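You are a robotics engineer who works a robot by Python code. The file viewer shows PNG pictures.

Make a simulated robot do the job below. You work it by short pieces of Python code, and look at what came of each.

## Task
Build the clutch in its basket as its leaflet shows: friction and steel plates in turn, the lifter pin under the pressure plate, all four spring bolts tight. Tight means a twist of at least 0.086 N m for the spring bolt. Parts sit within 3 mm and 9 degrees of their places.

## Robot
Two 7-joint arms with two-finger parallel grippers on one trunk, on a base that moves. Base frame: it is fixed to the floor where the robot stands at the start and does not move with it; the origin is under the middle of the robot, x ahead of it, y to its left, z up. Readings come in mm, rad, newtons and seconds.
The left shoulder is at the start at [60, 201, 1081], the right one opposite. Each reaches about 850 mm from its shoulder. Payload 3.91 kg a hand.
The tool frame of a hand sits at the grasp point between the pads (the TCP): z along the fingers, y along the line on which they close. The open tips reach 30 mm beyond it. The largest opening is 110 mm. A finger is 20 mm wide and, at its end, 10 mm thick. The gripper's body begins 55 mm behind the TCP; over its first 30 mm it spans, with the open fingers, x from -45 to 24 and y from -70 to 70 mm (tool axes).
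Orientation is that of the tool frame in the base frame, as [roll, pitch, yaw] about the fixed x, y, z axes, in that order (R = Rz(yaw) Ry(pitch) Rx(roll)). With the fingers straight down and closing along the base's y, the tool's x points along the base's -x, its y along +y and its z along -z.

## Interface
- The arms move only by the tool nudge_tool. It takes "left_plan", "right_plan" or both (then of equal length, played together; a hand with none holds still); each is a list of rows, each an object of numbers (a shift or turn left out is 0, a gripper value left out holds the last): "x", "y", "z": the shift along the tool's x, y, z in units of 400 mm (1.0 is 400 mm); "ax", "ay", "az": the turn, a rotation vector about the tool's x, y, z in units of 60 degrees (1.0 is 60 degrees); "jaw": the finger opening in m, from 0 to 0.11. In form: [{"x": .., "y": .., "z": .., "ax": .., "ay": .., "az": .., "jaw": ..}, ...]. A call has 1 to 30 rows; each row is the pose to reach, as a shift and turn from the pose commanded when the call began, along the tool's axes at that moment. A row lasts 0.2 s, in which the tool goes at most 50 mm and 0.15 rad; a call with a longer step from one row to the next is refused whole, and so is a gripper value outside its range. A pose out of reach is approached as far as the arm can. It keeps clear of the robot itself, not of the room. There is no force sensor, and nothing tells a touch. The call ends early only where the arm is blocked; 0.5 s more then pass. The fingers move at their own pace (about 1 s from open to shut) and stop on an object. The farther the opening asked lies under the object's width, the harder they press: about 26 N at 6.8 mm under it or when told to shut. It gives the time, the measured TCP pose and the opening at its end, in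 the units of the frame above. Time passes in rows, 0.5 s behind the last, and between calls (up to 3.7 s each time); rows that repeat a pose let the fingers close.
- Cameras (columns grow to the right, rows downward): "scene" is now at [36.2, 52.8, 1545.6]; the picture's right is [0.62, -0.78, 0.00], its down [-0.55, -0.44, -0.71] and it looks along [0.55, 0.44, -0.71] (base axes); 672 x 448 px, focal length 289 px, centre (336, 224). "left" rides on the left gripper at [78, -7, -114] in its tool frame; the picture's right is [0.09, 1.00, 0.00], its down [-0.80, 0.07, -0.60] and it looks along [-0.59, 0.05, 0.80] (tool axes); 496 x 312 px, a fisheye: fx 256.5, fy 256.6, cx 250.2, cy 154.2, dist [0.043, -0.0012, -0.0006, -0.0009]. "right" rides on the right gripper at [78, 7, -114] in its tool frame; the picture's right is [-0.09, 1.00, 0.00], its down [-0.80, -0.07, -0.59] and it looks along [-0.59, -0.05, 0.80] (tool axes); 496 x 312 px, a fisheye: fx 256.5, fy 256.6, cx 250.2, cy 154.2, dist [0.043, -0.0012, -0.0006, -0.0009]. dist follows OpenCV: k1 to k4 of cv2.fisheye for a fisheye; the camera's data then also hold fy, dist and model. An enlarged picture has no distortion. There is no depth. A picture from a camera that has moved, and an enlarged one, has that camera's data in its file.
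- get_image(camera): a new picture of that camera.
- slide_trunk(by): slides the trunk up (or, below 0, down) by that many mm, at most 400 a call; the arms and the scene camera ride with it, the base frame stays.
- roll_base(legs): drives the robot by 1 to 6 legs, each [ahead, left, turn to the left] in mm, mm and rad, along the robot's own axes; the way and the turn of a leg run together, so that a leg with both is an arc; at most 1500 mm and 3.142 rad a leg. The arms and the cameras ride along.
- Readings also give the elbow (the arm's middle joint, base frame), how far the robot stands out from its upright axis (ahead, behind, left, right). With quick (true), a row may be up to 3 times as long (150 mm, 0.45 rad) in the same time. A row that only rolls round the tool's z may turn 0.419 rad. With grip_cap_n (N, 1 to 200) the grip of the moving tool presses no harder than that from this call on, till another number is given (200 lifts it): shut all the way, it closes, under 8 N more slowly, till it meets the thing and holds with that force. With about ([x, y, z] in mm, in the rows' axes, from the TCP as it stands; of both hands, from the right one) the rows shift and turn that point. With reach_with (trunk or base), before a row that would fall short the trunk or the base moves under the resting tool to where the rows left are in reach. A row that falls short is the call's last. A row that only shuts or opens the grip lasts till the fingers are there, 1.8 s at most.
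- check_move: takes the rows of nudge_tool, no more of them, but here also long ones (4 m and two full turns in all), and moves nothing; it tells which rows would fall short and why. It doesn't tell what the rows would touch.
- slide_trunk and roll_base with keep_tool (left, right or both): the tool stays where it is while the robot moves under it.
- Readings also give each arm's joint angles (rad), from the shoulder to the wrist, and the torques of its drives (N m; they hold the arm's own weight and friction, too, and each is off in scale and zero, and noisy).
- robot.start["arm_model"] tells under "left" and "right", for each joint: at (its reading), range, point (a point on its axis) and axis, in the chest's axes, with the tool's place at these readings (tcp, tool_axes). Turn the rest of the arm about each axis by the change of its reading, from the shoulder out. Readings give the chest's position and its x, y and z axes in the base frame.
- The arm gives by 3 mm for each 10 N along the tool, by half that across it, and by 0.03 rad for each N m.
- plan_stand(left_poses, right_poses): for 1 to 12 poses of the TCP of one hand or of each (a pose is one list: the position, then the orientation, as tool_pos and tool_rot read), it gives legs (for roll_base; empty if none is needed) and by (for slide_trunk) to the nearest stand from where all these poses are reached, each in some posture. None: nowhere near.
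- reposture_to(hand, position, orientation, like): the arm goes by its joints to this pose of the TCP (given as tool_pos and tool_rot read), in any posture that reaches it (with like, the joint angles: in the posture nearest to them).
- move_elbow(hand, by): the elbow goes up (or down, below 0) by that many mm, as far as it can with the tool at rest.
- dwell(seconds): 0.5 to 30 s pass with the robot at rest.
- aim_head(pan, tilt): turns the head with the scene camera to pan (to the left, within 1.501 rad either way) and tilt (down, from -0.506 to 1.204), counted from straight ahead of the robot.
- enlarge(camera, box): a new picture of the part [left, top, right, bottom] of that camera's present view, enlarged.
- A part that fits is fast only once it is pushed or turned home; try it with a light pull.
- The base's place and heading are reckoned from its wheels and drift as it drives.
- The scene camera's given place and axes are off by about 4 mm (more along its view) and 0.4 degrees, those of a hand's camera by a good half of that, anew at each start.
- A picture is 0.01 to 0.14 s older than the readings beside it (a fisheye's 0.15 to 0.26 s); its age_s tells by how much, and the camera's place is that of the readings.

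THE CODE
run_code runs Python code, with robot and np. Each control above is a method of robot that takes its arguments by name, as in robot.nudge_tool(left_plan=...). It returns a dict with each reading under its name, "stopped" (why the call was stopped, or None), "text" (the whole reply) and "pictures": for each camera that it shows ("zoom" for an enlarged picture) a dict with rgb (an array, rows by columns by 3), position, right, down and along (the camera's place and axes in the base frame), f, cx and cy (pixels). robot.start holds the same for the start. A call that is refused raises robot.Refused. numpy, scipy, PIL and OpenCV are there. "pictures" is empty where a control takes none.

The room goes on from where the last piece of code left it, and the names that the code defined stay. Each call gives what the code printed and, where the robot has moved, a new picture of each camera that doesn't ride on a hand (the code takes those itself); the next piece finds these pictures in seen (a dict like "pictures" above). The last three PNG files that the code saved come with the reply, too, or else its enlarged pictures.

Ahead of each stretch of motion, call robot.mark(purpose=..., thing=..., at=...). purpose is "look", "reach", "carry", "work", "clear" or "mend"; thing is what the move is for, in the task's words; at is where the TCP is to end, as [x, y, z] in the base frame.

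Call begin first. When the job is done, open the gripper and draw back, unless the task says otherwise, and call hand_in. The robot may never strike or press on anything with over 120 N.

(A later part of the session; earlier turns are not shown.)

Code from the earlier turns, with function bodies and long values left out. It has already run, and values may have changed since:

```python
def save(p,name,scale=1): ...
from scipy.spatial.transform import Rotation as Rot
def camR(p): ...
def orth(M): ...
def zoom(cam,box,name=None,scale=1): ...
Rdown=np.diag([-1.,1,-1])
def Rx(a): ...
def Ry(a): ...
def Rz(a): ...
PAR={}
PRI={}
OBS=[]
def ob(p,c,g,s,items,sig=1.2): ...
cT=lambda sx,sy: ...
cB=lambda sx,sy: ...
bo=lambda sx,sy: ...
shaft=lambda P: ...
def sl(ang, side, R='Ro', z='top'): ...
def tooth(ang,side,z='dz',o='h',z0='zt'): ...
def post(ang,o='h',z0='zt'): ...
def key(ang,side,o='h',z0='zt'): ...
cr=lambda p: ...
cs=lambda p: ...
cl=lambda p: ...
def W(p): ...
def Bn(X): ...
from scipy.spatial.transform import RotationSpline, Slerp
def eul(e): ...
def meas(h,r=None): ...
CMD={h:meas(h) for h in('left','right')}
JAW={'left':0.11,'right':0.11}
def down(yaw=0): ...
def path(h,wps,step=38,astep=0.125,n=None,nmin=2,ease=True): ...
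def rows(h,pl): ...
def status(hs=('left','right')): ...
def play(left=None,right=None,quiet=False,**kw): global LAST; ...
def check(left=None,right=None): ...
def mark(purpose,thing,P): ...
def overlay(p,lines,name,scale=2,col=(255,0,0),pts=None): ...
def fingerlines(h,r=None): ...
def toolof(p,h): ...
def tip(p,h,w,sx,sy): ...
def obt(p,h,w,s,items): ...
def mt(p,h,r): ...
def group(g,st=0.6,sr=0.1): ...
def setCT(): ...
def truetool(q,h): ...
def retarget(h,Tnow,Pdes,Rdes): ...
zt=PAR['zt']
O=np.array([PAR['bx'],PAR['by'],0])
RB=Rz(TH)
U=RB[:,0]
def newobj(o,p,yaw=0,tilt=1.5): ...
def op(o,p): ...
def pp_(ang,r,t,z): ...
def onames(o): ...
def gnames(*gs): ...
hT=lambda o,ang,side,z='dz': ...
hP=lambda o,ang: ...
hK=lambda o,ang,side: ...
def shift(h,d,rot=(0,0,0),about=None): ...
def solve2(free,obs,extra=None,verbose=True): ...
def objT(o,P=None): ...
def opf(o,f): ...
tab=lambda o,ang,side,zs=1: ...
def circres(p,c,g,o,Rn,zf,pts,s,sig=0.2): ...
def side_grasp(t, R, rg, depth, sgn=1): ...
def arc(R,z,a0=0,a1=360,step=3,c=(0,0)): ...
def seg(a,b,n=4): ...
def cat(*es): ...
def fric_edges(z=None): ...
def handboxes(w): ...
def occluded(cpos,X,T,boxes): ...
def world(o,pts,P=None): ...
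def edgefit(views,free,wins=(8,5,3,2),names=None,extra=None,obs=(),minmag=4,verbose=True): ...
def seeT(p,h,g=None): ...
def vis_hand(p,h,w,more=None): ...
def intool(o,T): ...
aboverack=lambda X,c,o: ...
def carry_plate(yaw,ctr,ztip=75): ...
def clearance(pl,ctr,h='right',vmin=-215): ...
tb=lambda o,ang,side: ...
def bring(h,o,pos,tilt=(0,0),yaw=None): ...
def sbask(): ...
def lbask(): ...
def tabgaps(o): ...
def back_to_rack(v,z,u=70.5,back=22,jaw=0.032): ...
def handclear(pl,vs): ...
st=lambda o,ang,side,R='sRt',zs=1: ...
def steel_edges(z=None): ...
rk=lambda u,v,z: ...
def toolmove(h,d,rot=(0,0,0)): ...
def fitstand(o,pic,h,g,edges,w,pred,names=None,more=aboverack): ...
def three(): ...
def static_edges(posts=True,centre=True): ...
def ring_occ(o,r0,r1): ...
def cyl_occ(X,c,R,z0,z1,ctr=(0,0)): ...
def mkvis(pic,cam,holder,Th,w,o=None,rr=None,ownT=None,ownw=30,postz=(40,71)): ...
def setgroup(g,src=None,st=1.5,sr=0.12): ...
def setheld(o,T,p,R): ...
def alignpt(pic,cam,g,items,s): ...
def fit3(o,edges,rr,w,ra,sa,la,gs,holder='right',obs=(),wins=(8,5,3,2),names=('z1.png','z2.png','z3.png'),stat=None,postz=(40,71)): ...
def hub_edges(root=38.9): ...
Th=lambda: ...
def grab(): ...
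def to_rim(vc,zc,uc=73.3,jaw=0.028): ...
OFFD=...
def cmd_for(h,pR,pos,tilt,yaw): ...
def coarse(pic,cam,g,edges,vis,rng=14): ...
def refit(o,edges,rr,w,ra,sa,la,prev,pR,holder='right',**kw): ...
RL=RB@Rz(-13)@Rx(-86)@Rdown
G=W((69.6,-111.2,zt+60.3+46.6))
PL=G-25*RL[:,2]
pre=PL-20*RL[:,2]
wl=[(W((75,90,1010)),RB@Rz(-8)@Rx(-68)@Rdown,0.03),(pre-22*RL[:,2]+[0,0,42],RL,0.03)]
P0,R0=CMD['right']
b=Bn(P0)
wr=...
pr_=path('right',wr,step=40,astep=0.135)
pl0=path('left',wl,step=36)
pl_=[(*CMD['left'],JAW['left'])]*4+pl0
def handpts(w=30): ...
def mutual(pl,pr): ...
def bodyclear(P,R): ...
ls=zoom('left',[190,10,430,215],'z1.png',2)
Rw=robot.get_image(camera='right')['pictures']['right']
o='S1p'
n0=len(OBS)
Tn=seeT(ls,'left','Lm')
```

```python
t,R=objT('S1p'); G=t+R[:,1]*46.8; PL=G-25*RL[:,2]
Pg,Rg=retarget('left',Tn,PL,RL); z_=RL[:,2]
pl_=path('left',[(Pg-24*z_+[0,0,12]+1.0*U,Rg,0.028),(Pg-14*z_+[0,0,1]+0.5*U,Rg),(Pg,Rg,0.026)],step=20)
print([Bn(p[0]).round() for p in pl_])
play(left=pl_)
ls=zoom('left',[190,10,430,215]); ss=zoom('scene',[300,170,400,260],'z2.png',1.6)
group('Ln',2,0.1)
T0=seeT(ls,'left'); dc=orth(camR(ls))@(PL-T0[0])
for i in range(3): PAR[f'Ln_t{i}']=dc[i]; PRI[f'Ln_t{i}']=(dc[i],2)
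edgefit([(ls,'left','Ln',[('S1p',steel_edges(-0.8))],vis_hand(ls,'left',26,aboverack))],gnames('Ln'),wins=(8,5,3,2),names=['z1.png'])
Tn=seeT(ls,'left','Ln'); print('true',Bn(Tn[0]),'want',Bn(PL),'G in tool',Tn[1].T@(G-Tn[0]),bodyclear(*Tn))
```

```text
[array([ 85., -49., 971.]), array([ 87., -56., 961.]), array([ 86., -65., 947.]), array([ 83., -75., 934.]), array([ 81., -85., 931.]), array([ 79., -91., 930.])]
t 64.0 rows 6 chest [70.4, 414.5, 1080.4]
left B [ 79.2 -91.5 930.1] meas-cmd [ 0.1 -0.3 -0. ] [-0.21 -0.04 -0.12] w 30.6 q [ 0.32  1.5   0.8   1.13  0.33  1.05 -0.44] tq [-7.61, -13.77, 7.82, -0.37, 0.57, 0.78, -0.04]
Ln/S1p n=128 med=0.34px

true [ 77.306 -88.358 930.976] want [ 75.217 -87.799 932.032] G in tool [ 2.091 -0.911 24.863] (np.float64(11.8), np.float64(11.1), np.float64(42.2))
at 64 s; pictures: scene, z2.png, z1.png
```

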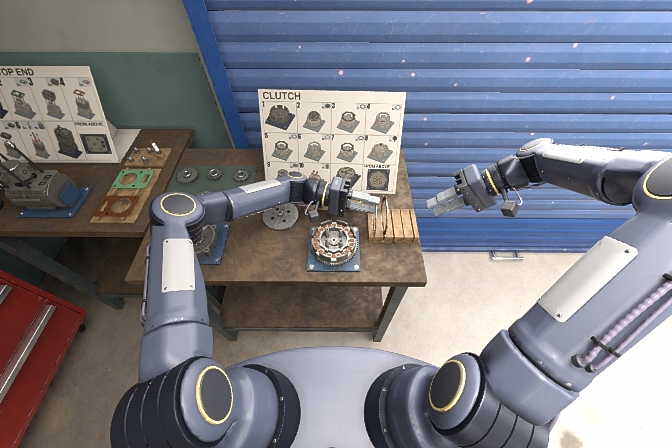

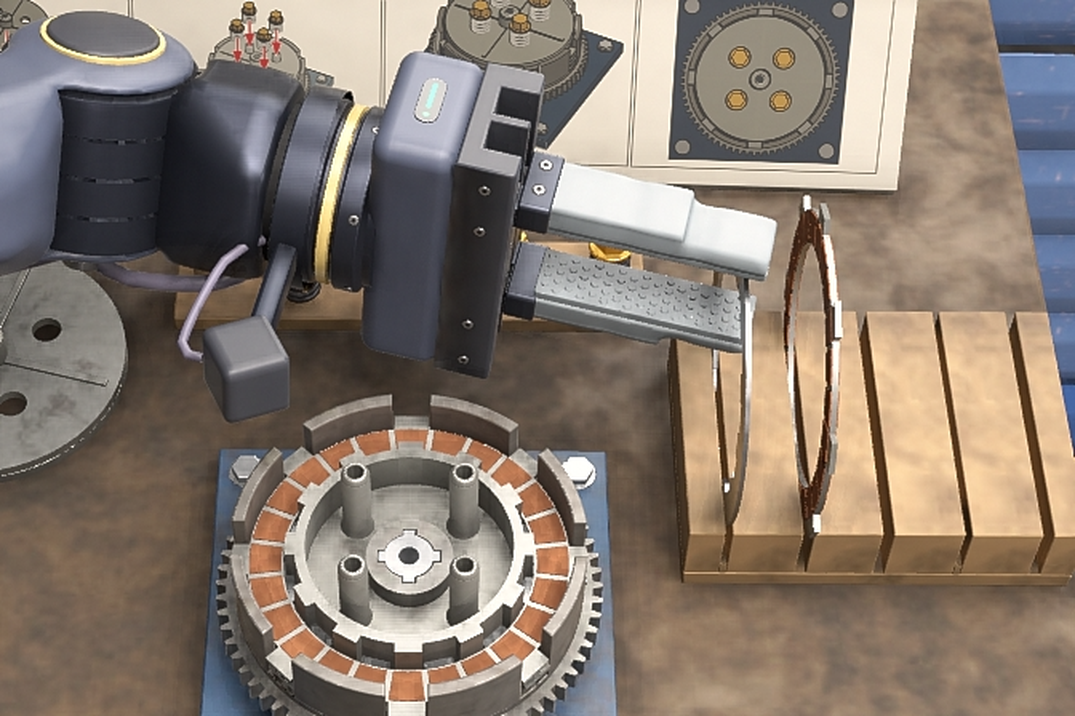

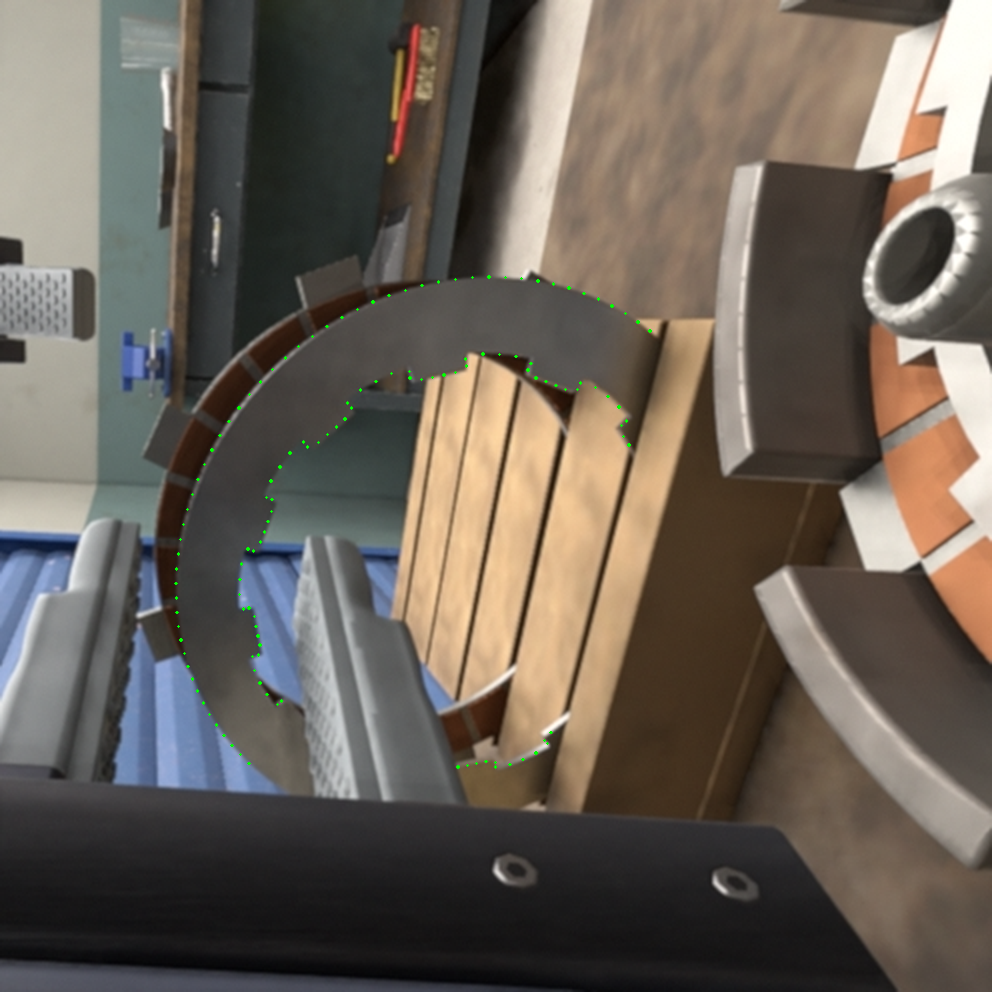

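```python
a=toolmove('left',(2.0,-0.7,-0.2))
play(left=[(*a,0.024),(*a,0.007)])
ls=zoom('left',[190,10,430,215]); ss=zoom('scene',[355,185,400,235],'z2.png',1.6)
setgroup('Lo','Ln',2,0.1)
for i in range(3): PRI[f'Lo_t{i}']=(PAR[f'Ln_t{i}'],2)
T0=seeT(ls,'left'); dc=orth(camR(ls))@(PL-T0[0])
for i in range(3): PAR[f'Lo_t{i}']=dc[i]; PRI[f'Lo_t{i}']=(dc[i],2)
edgefit([(ls,'left','Lo',[('S1p',steel_edges(-0.8))],vis_hand(ls,'left',16,aboverack))],gnames('Lo')[:3]+onames('S1p')[3:],wins=(8,5,3,2),names=['z1.png'])
Tn=seeT(ls,'left','Lo'); p_,R_=intool('S1p',Tn); print(p_,R_,np.degrees(Rot.from_matrix(R_@np.diag([-1,-1,1])).as_rotvec()))
```

```text
t 64.7 rows 2 chest [70.4, 414.5, 1080.4]
left B [ 75.6 -90.4 930.3] meas-cmd [-1.6  0.2 -0.6] [-0.19  0.07 -0.01] w 15.1 q [ 0.32  1.49  0.8   1.14  0.33  1.04 -0.44] tq [-8.7, -13.88, 7.35, 0.2, 0.45, 0.68, 0.01]
Lo/S1p n=109 med=0.34px
S1p_rx=1.02±0.35, S1p_ry=0.55±0.26, S1p_a=2.80±0.13
[-1.039 45.823 26.22 ] [[-0.971  0.041 -0.236]
 [-0.032 -0.999 -0.043]
 [-0.237 -0.035  0.971]] [  2.261 -13.695   2.095]
at 65 s; pictures: scene, z2.png, z1.png
```

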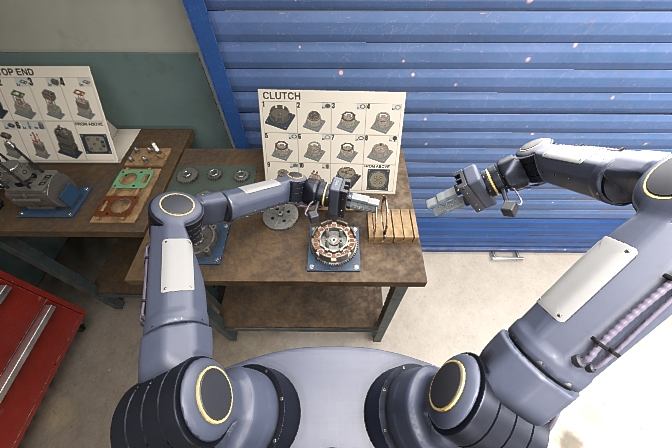

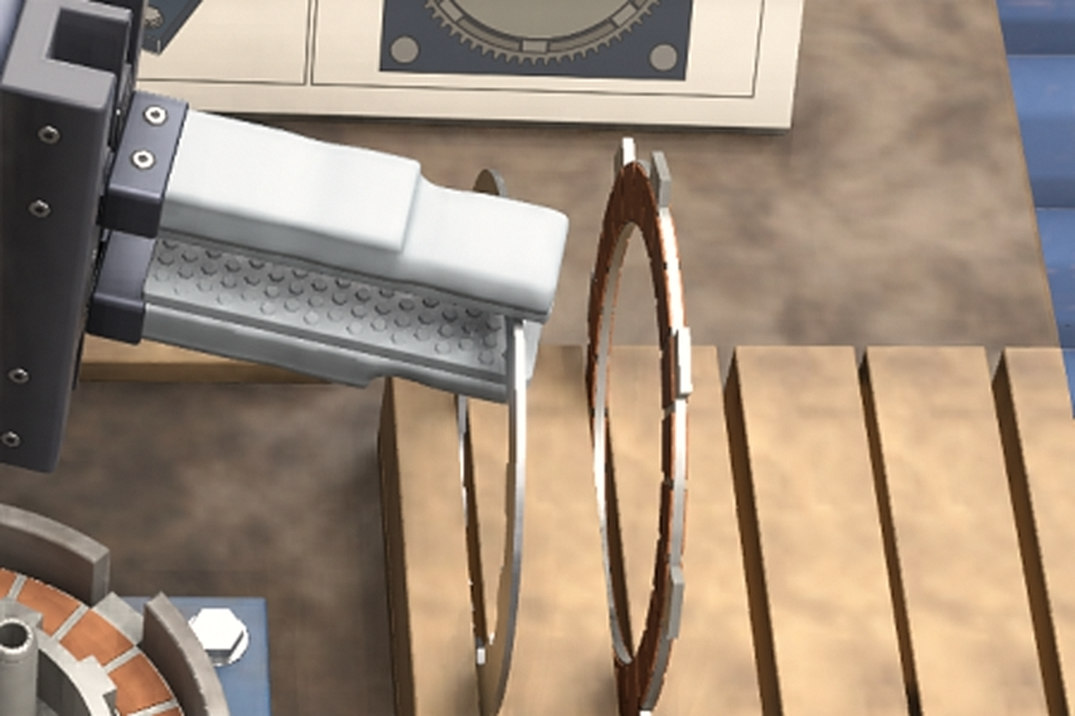

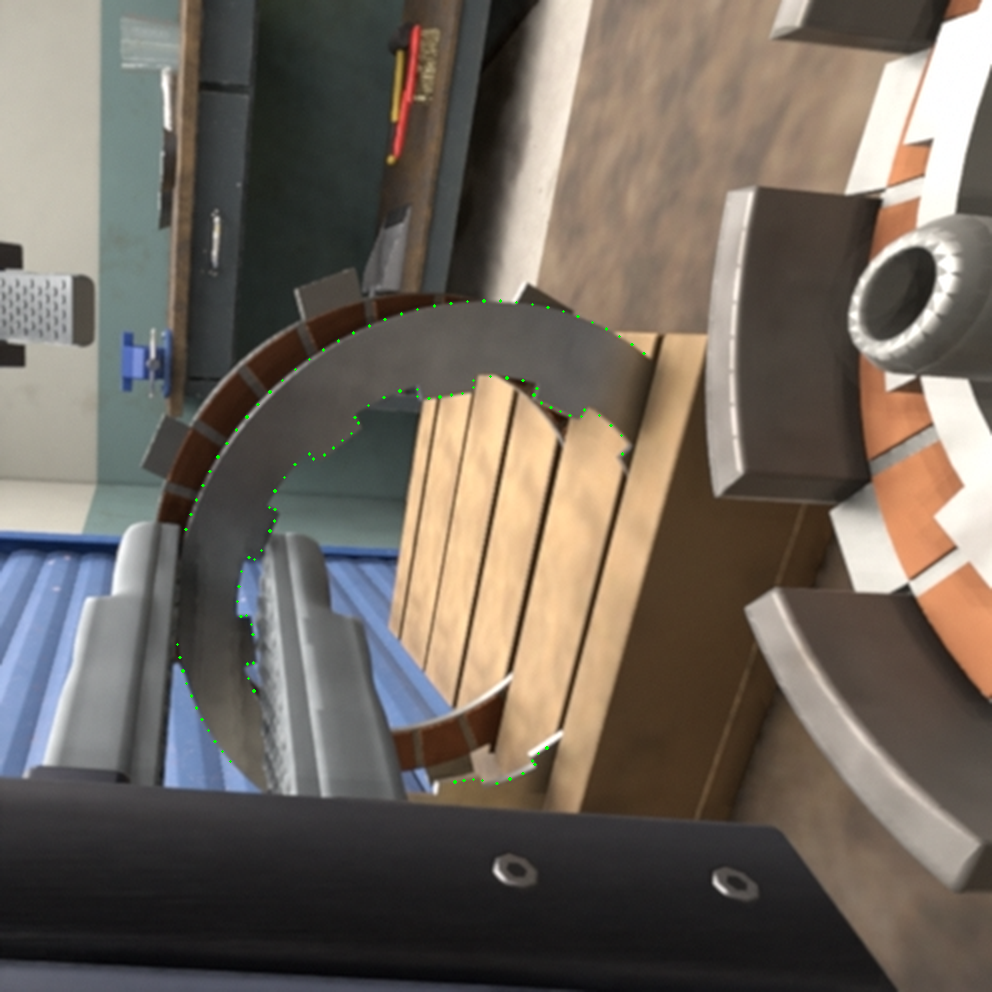

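```python
pRL=(p_,R_@np.diag([-1.,1,-1]))
OFFD['left']=(np.array([-2.3,1.5,1.0]),np.array([0.,0.1,0.2]))
Pf,Rf=cmd_for('left',pRL,(0.3,0,73),(-5.5,0),180)
print(Bn(Pf),np.degrees(Rot.from_matrix(RB.T@Rf@Rdown.T).as_rotvec()))
P0,R0=CMD['left']; sl_=Slerp([0,1],Rot.from_matrix([R0,Rf]))
w=[(P0+[0,0,18],R0),(P0+[0,0,44],R0),(W((62,-80,1003)),sl_(0.42).as_matrix()),(W((30,-58,990)),sl_(0.85).as_matrix()),(Pf+[0,0,30],Rf),(Pf,Rf)]
pl_=path('left',w,step=34,astep=0.135)
def ringclear(pl,pR):
    out=[]
    for P,R,j in pl:
        X=(P+(pR[0]+cat(arc(54.2,0,step=6),arc(39.4,0,step=6))[0]@pR[1].T)@R.T-O)@RB; r=np.hypot(X[:,0],X[:,1])
        dw=np.hypot(np.maximum(r-60,0),np.maximum(X[:,2]-zt-59.4,0)).min(); dp=np.hypot(np.maximum(r-31,0),np.maximum(X[:,2]-zt-71.5,0)).min()
        df=np.hypot(np.maximum(np.hypot(X[:,0]-69.5,X[:,2]-zt-65)-60,0),X[:,1]+139).min()
        dr=np.linalg.norm(np.maximum(np.c_[np.abs(X[:,0]-69.6)-49.6,X[:,1]+97.5,X[:,2]-zt-32],0),axis=1).min()
        out.append((round(dw),round(dp),round(df),round(dr)))
    return out
print(len(pl_),ringclear(pl_,pRL),handclear(pl_,(-139,))); check(left=pl_)
```

```text
[  9.259 -45.722 922.478] [-3.189 13.686  1.234]
15 [(55, 84, 24, 0), (57, 85, 25, 14), (51, 78, 30, 26), (40, 65, 39, 36), (30, 51, 48, 50), (25, 38, 53, 66), (27, 28, 57, 81), (32, 24, 60, 96), (38, 27, 62, 108), (45, 33, 65, 116), (51, 39, 70, 118), (54, 43, 77, 113), (40, 31, 85, 92), (20, 11, 84, 72), (7, 5, 84, 63)] [17, 19, 23, 30, 38, 47, 50, 53, 52, 50, 52, 57, 65, 44, 35]
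left 15 every row is in reach
at 65 s; pictures: scene
```

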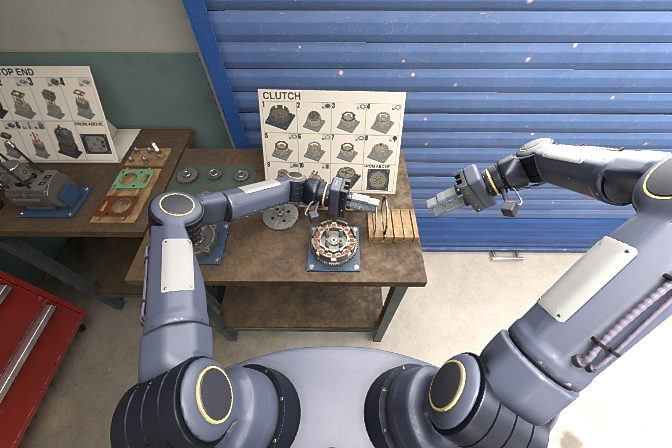

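```python
mark('carry','second steel plate',Pf-[0,0,8])
w=w[:4]+[(Pf+[0,0,18],Rf)]
pl_=path('left',w,step=34,astep=0.135)
play(left=pl_)
def grabL(): return zoom('left',[180,0,430,215]),zoom('scene',[300,215,370,275]),zoom('right',[235,0,345,85])
la,sa,ra=grabL(); save(la,'z1.png',2); save(sa,'z2.png',1.6); save(ra,'z3.png',2)
```

```text
t 68.2 rows 15 chest [69.9, 413.8, 1080.5]
left B [ 10.6 -46.  940.5] meas-cmd [ 1.3 -0.3  0. ] [-0.08 -0.14 -0.1 ] w 15.0 q [-0.42  1.    0.12  1.31 -0.25  1.2   0.68] tq [-6.92, -13.94, 3.56, -5.28, 0.14, 0.39, -0.08]
at 68 s; pictures: scene, z1.png, z2.png, z3.png
```

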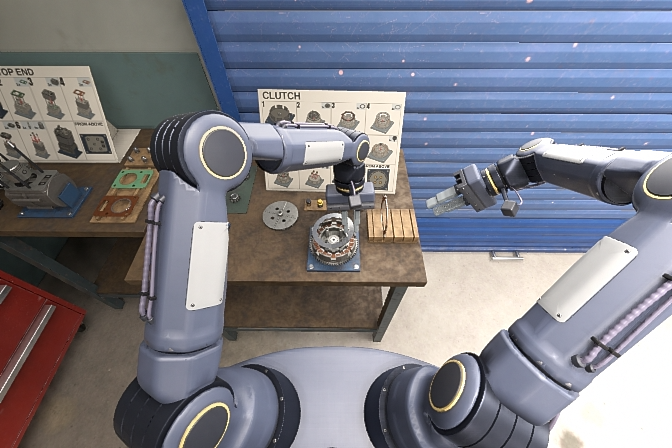

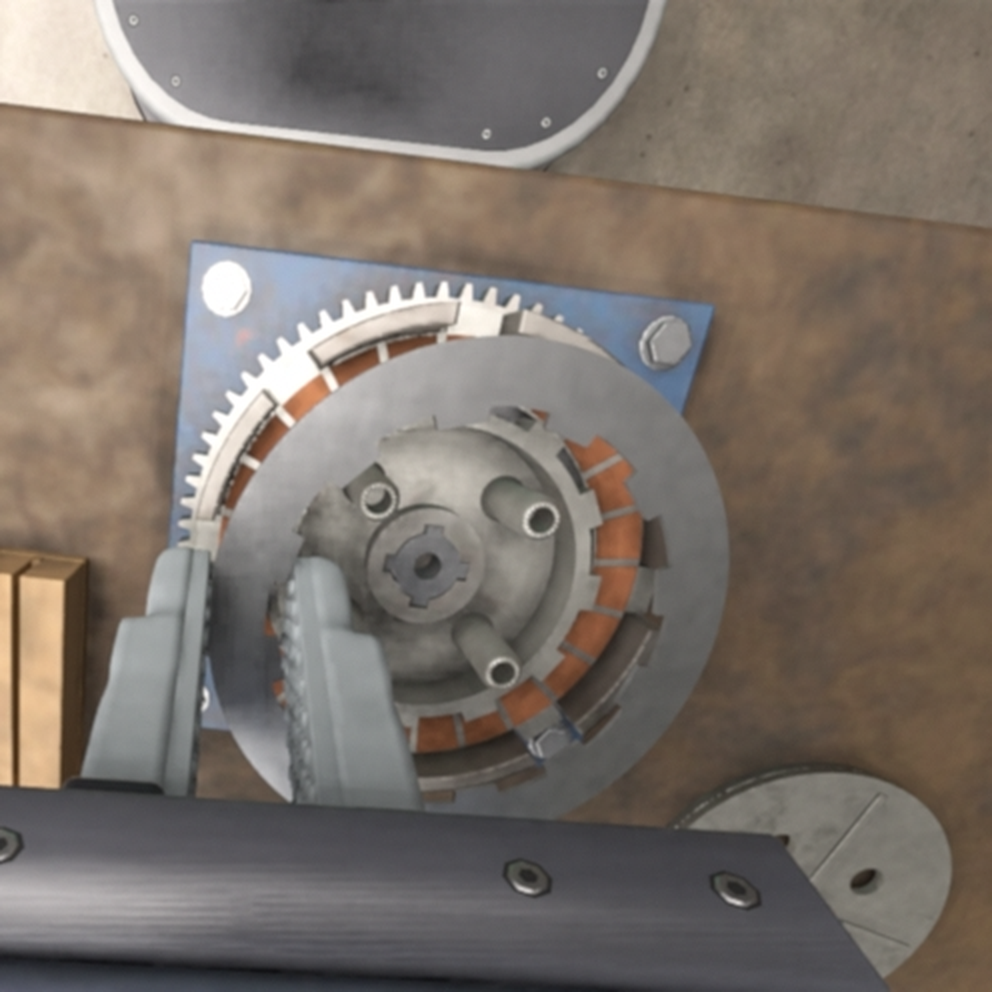

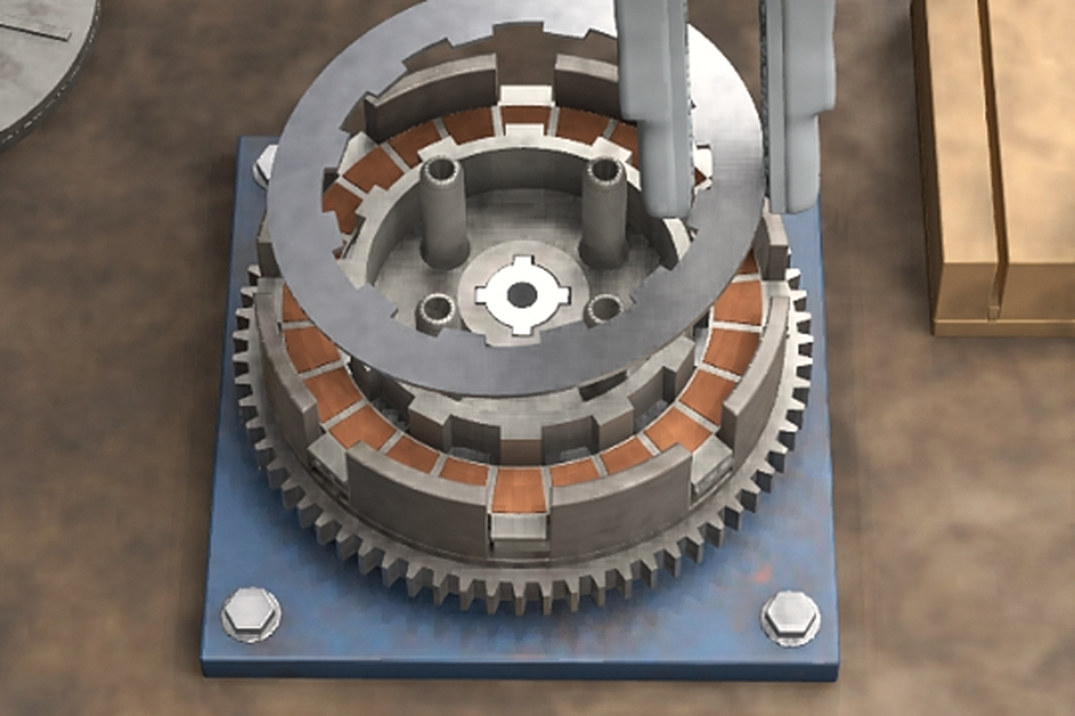

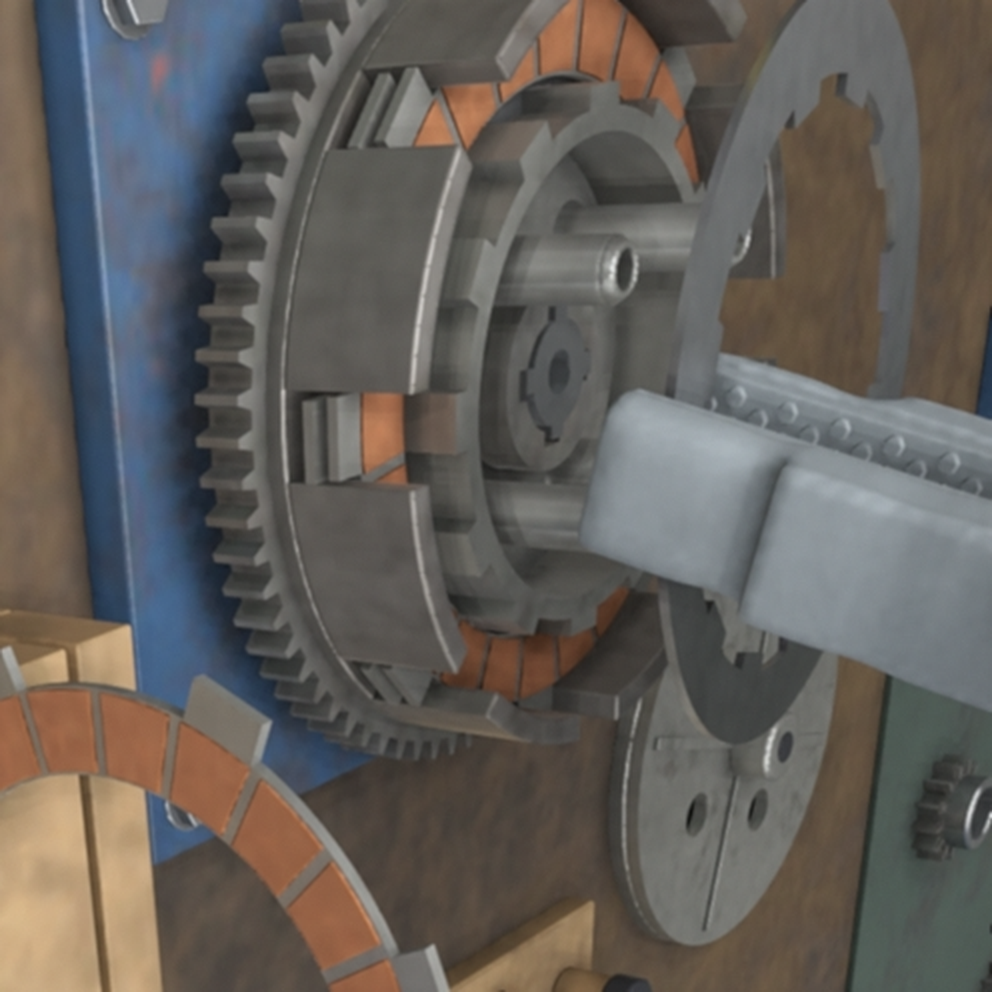

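```python
gs=('Lp','Sp','Rp')
for g in gs: setgroup(g)
o1=alignpt(la,'left','Lp',[(cT(-1,-1),(191,243)),(cT(-1,1),(714,307)),(shaft,(427,566)),(hP('HB',225),(378,499)),(hP('HB',135),(541,519)),(hP('HB',45),(502,671)),(bo(-1,-1),(225,287)),(bo(-1,1),(668,343))],2)
o2=alignpt(sa,'scene','Sp',[(cT(-1,1),(201,661)),(cT(-1,-1),(839,665)),(cT(1,1),(240,137)),(shaft,(521,295)),(hP('HB',225),(604,308)),(hP('HB',135),(436,307)),(hP('HB',315),(604,170)),(hP('HB',45),(441,169))],1.6)
o3=alignpt(ra,'right','Rp',[(shaft,(560,373)),(hP('HB',225),(624,268)),(sl(270,-1),(412,393)),(sl(270,1),(412,487)),(sl(225,1),(455,145)),(sl(315,-1),(452,672)),(cT(1,-1),(155,863))],2)
o='D1'; setheld(o,seeT(la,'left','Lp'),*pRL); PRI[o+'_ry']=(6,8)
z0=lambda P:0.8
es=[circres(la,'left','Lp',o,'sRo',z0,[(500,336),(620,367),(700,450),(730,560),(700,690),(620,775),(330,385),(240,490),(217,600),(250,750)],2,0.3),
    circres(sa,'scene','Sp',o,'sRo',z0,[(267,200),(320,75),(520,394),(680,330),(762,190),(330,335)],1.6,0.4),
    circres(ra,'right','Rp',o,'sRo',z0,[(919,200),(880,40),(740,743),(662,600),(680,320),(740,110)],2,0.6)]
solve2(onames(o)[:5],[],lambda P:np.concatenate([e(P) for e in es]))
pRL=fit3(o,steel_edges(),(38.5,55),15,la,sa,ra,gs,'left',obs=o1+o2+o3,wins=(8,5,3,2))
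```

```text
rms 2.56 max 7.2 at 17
D1_x=2.12±0.16, D1_y=1.60±0.20, D1_z=92.27±0.20, D1_rx=-6.00±0.15, D1_ry=0.36±0.28
Lp/None n=168 med=0.51px; Lp/D1 n=176 med=0.43px; Sp/None n=213 med=0.46px; Sp/D1 n=184 med=0.30px; Rp/None n=142 med=0.81px; Rp/D1 n=133 med=0.25px
D1_x=1.86±0.06, D1_y=1.34±0.06, D1_z=92.50±0.07, D1_rx=-6.68±0.08, D1_ry=0.47±0.06, D1_a=180.07±0.06
in tool [-0.604 45.995 26.412] [  20.144    5.188 -176.846] tool [  8.736 -43.009 943.182] tip z 91.67
at 68 s; pictures: z1.png, z2.png, z3.png
```

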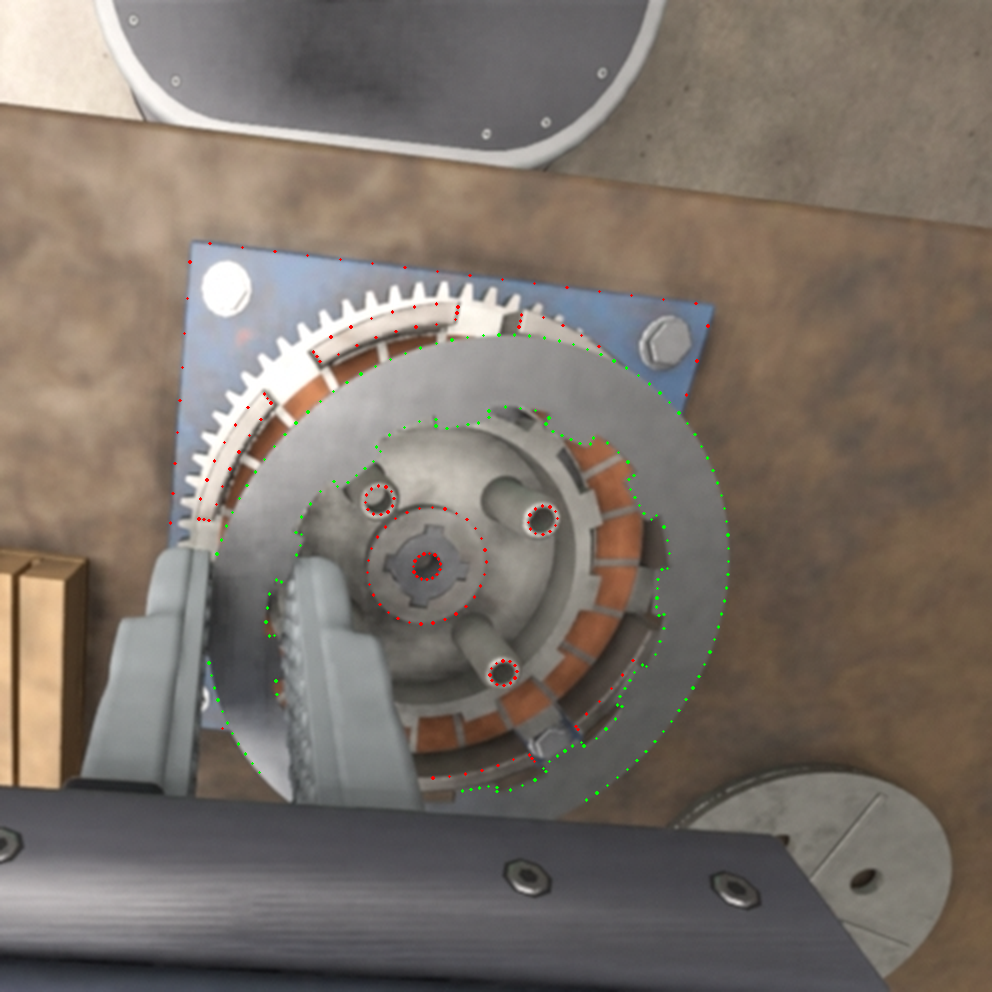

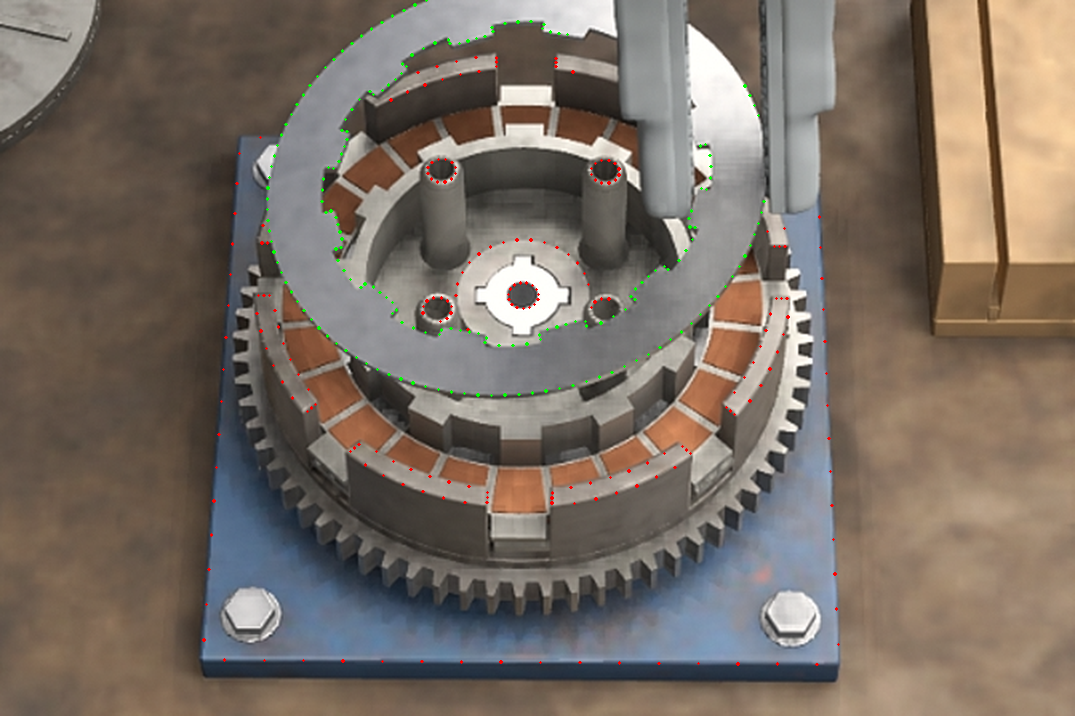

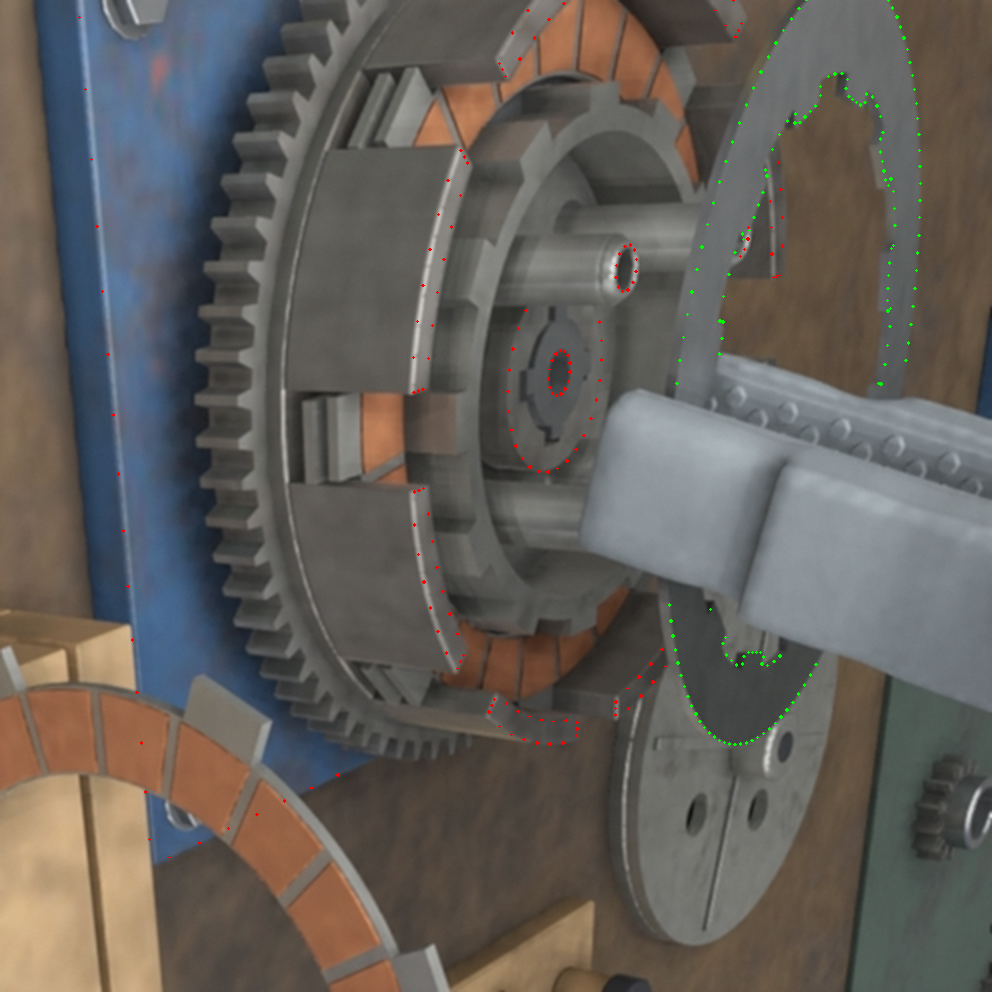

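```python
def lowtip(T,sgn,w=15):
    pts=np.array([(x,sgn*y,30) for x in(-9.5,9.5) for y in(w/2+2,w/2+6)]); return (T[0]+pts@T[1].T)[:,2].min()-zt
Tn=seeT(la,'left','Lp'); print(lowtip(Tn,-1))
b=bring('left','D1',(0.3,0.05,64.5),(-5.6,0),180)
D=b[1]@CMD['left'][1].T; t,R=objT('D1'); Tp=(W((0.3,0.05,zt+64.5))+D@(Tn[0]-t),D@Tn[1]); print('predicted low tip',lowtip(Tp,-1))
a=((CMD['left'][0]*0.3+b[0]*0.7),b[1])
play(left=[(*a,JAW['left']),(*b,JAW['left'])])
la,sa,ra=grabL(); gs,pRL=refit('D2',steel_edges(),(38.5,55),15,la,sa,ra,gs,pRL,holder='left'); print(lowtip(seeT(la,'left',gs[0]),-1))
```

```text
89.95353240512918
predicted low tip 60.98882337594716
t 69.1 rows 2 chest [69.9, 413.8, 1080.5]
left B [  6.2 -47.7 912.9] meas-cmd [-1.2 -0.2  1.3] [-0.2 -0.1 -0. ] w 15.0 q [-0.43  1.04  0.1   1.34 -0.26  1.14  0.7 ] tq [-6.9, -13.81, 2.88, -4.56, 0.06, 0.17, -0.05]
R10x/None n=191 med=0.44px; R10x/D2 n=157 med=0.33px; S10x/None n=220 med=0.47px; S10x/D2 n=200 med=0.26px; L10x/None n=123 med=0.66px; L10x/D2 n=130 med=0.26px
D2_x=-0.81±0.04, D2_y=0.45±0.04, D2_z=63.99±0.06, D2_rx=-5.70±0.07, D2_ry=0.07±0.06, D2_a=180.09±0.06
in tool [-0.655 46.083 26.48 ] [  20.531    5.067 -176.892] tool [  5.911 -44.418 914.082] tip z 62.52
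60.69287596309505
at 69 s; pictures: scene, z1.png, z2.png, z3.png
```

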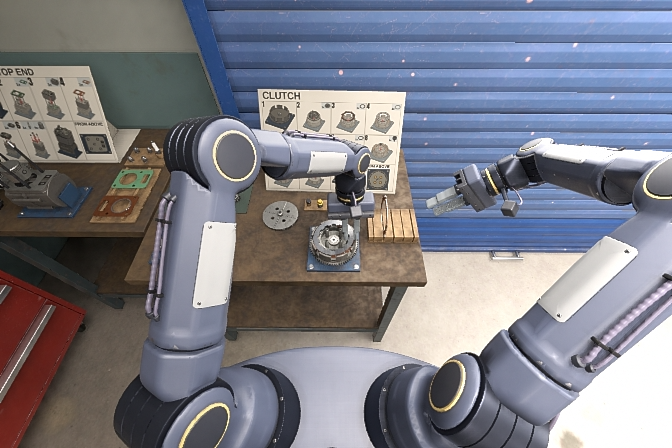

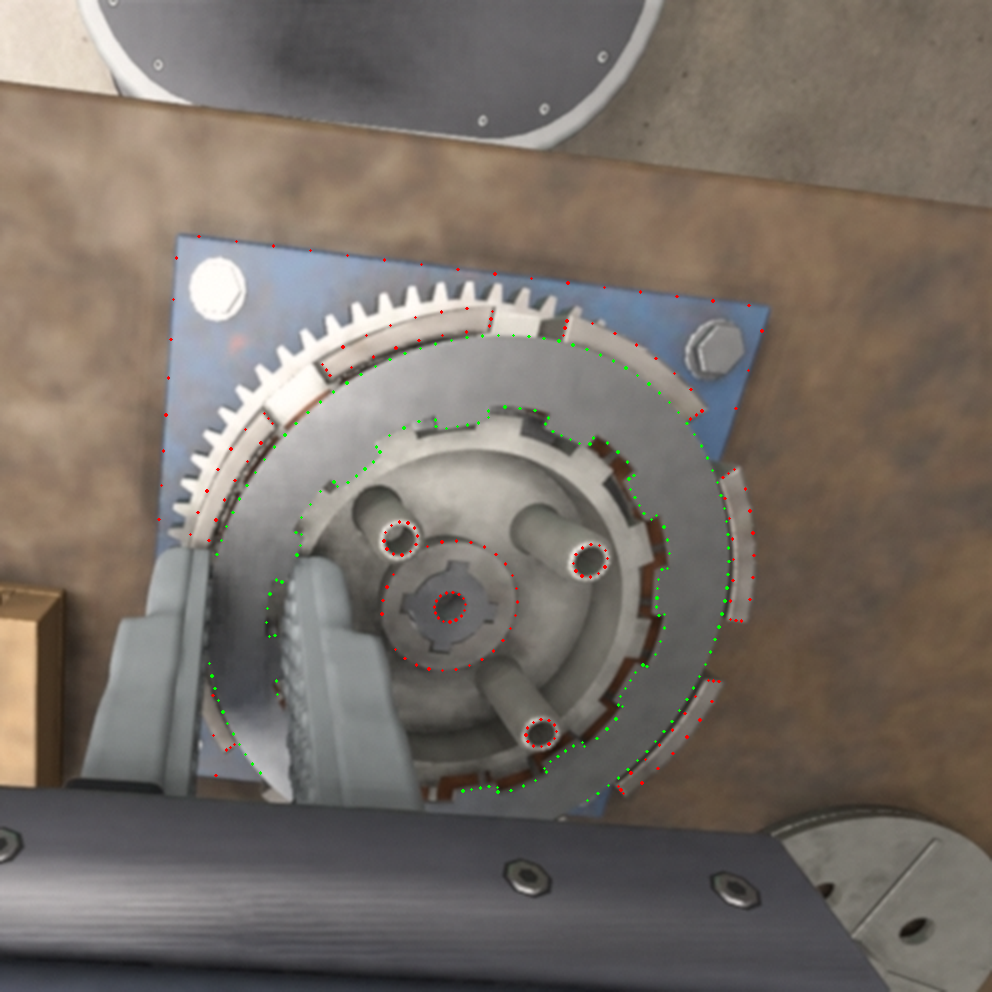

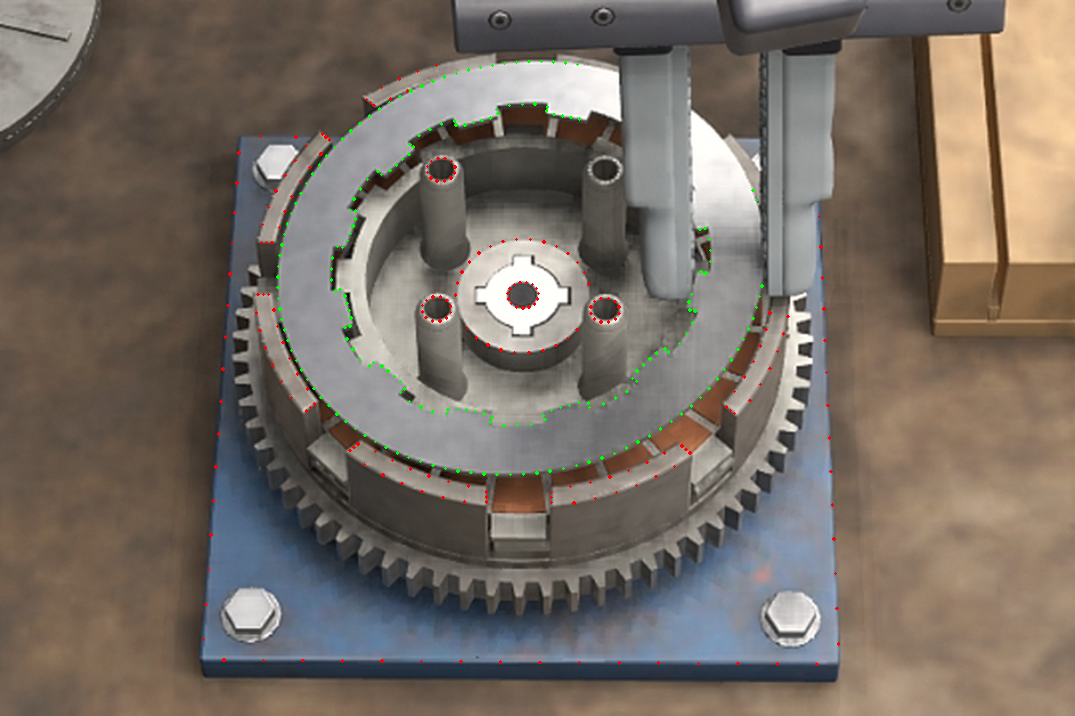

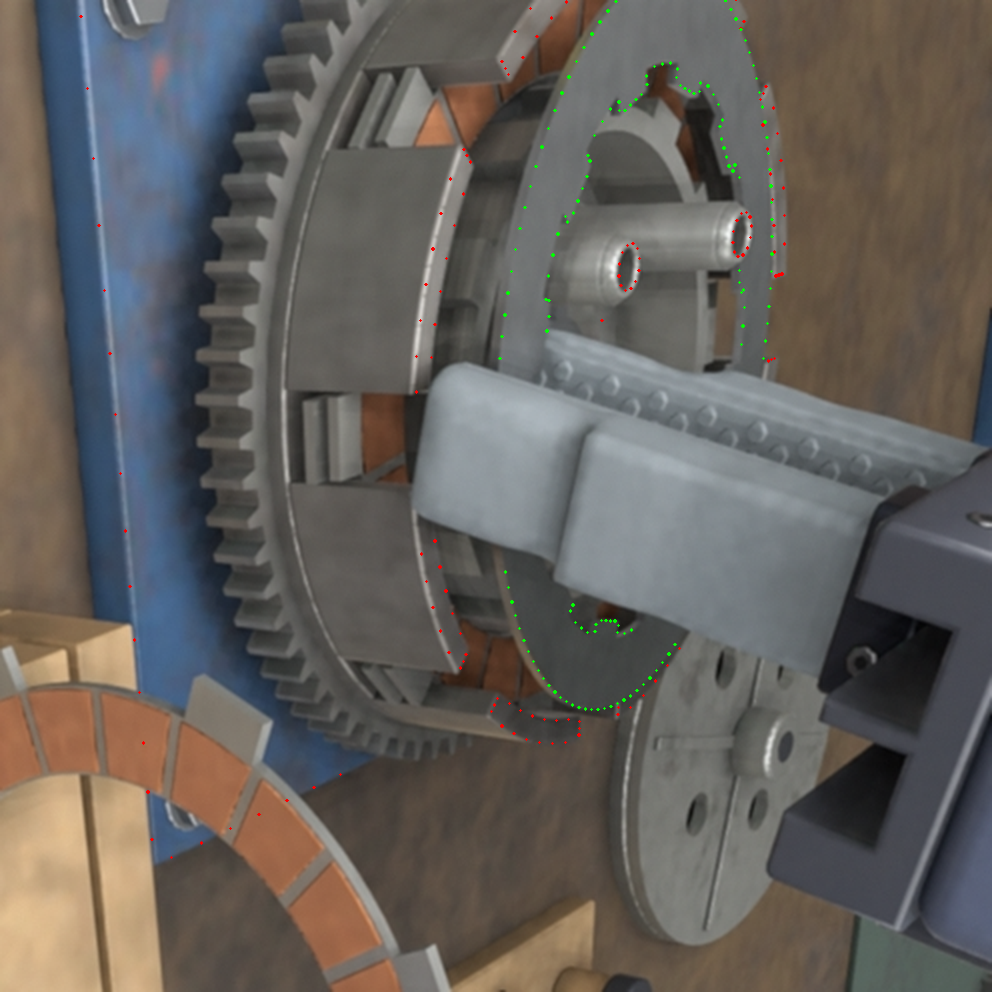

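```python
play(left=[(*shift('left',(1.15,-0.45,-0.7)),JAW['left'])])
la,sa,ra=grabL(); gs,pRL=refit('D3',steel_edges(),(38.5,55),15,la,sa,ra,gs,pRL,holder='left',names=('z1.png',None,None)); print(lowtip(seeT(la,'left',gs[0]),-1))
```

```text
t 69.7 rows 1 chest [69.8, 413.8, 1080.5]
left B [  8.2 -47.7 912.5] meas-cmd [-0.4  0.3  1.6] [-0.2  -0.1  -0.12] w 15.0 q [-0.43  1.04  0.1   1.32 -0.26  1.14  0.7 ] tq [-7.18, -13.18, 3.45, -5.0, 0.06, 0.12, -0.05]
R11x/None n=195 med=0.56px; R11x/D3 n=165 med=0.29px; S11x/None n=223 med=0.49px; S11x/D3 n=200 med=0.27px; L11x/None n=115 med=0.57px; L11x/D3 n=125 med=0.34px
D3_x=0.19±0.04, D3_y=-0.74±0.04, D3_z=63.97±0.06, D3_rx=-5.62±0.06, D3_ry=0.18±0.07, D3_a=-179.84±0.06
in tool [-0.564 45.868 26.151] [  20.326    5.222 -176.952] tool [  6.928 -45.486 913.579] tip z 62.01
60.158003159017994
at 70 s; pictures: scene, z1.png
```

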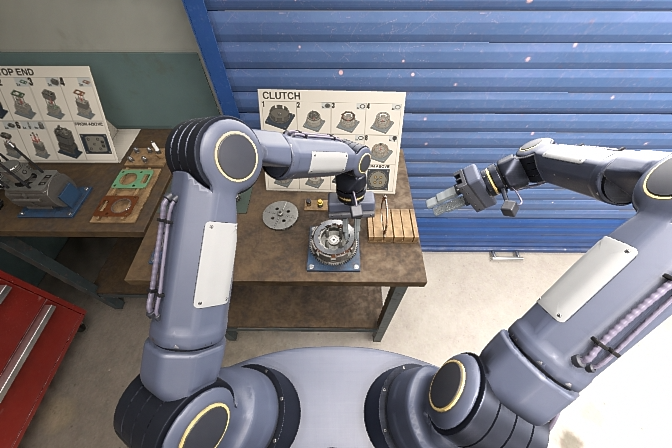

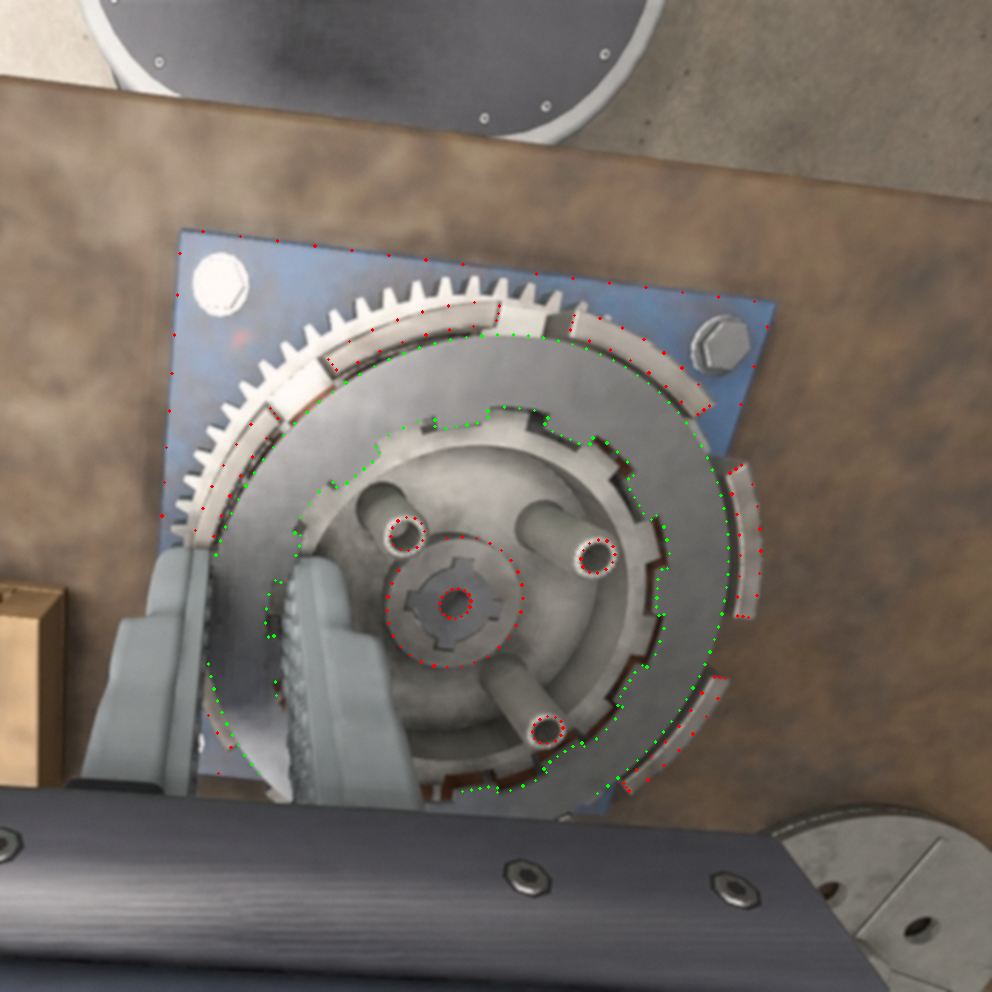

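```python
play(left=[(*shift('left',(0.05,0.7,0.2)),JAW['left'])])
la,sa,ra=grabL(); gs,pRL=refit('D4',steel_edges(),(38.5,55),15,la,sa,ra,gs,pRL,holder='left',names=('z1.png',None,None)); print(lowtip(seeT(la,'left',gs[0]),-1))
```

```text
t 69.9 rows 1 chest [69.8, 413.8, 1080.5]
left B [  8.2 -47.7 912.5] meas-cmd [-0.4 -0.4  1.4] [-0.2  -0.1  -0.12] w 15.0 q [-0.43  1.04  0.1   1.32 -0.26  1.14  0.7 ] tq [-6.56, -13.3, 3.07, -4.23, 0.05, -0.07, -0.09]
R12x/None n=195 med=0.48px; R12x/D4 n=168 med=0.29px; S12x/None n=222 med=0.47px; S12x/D4 n=200 med=0.26px; L12x/None n=117 med=0.67px; L12x/D4 n=130 med=0.23px
D4_x=0.63±0.04, D4_y=-0.80±0.04, D4_z=63.44±0.06, D4_rx=-5.61±0.07, D4_ry=0.03±0.07, D4_a=-179.85±0.06
in tool [-0.61  45.993 26.427] [  20.348    4.973 -176.97 ] tool [  7.323 -45.59  913.47 ] tip z 61.89
60.08397319356118
at 70 s; pictures: scene, z1.png
```

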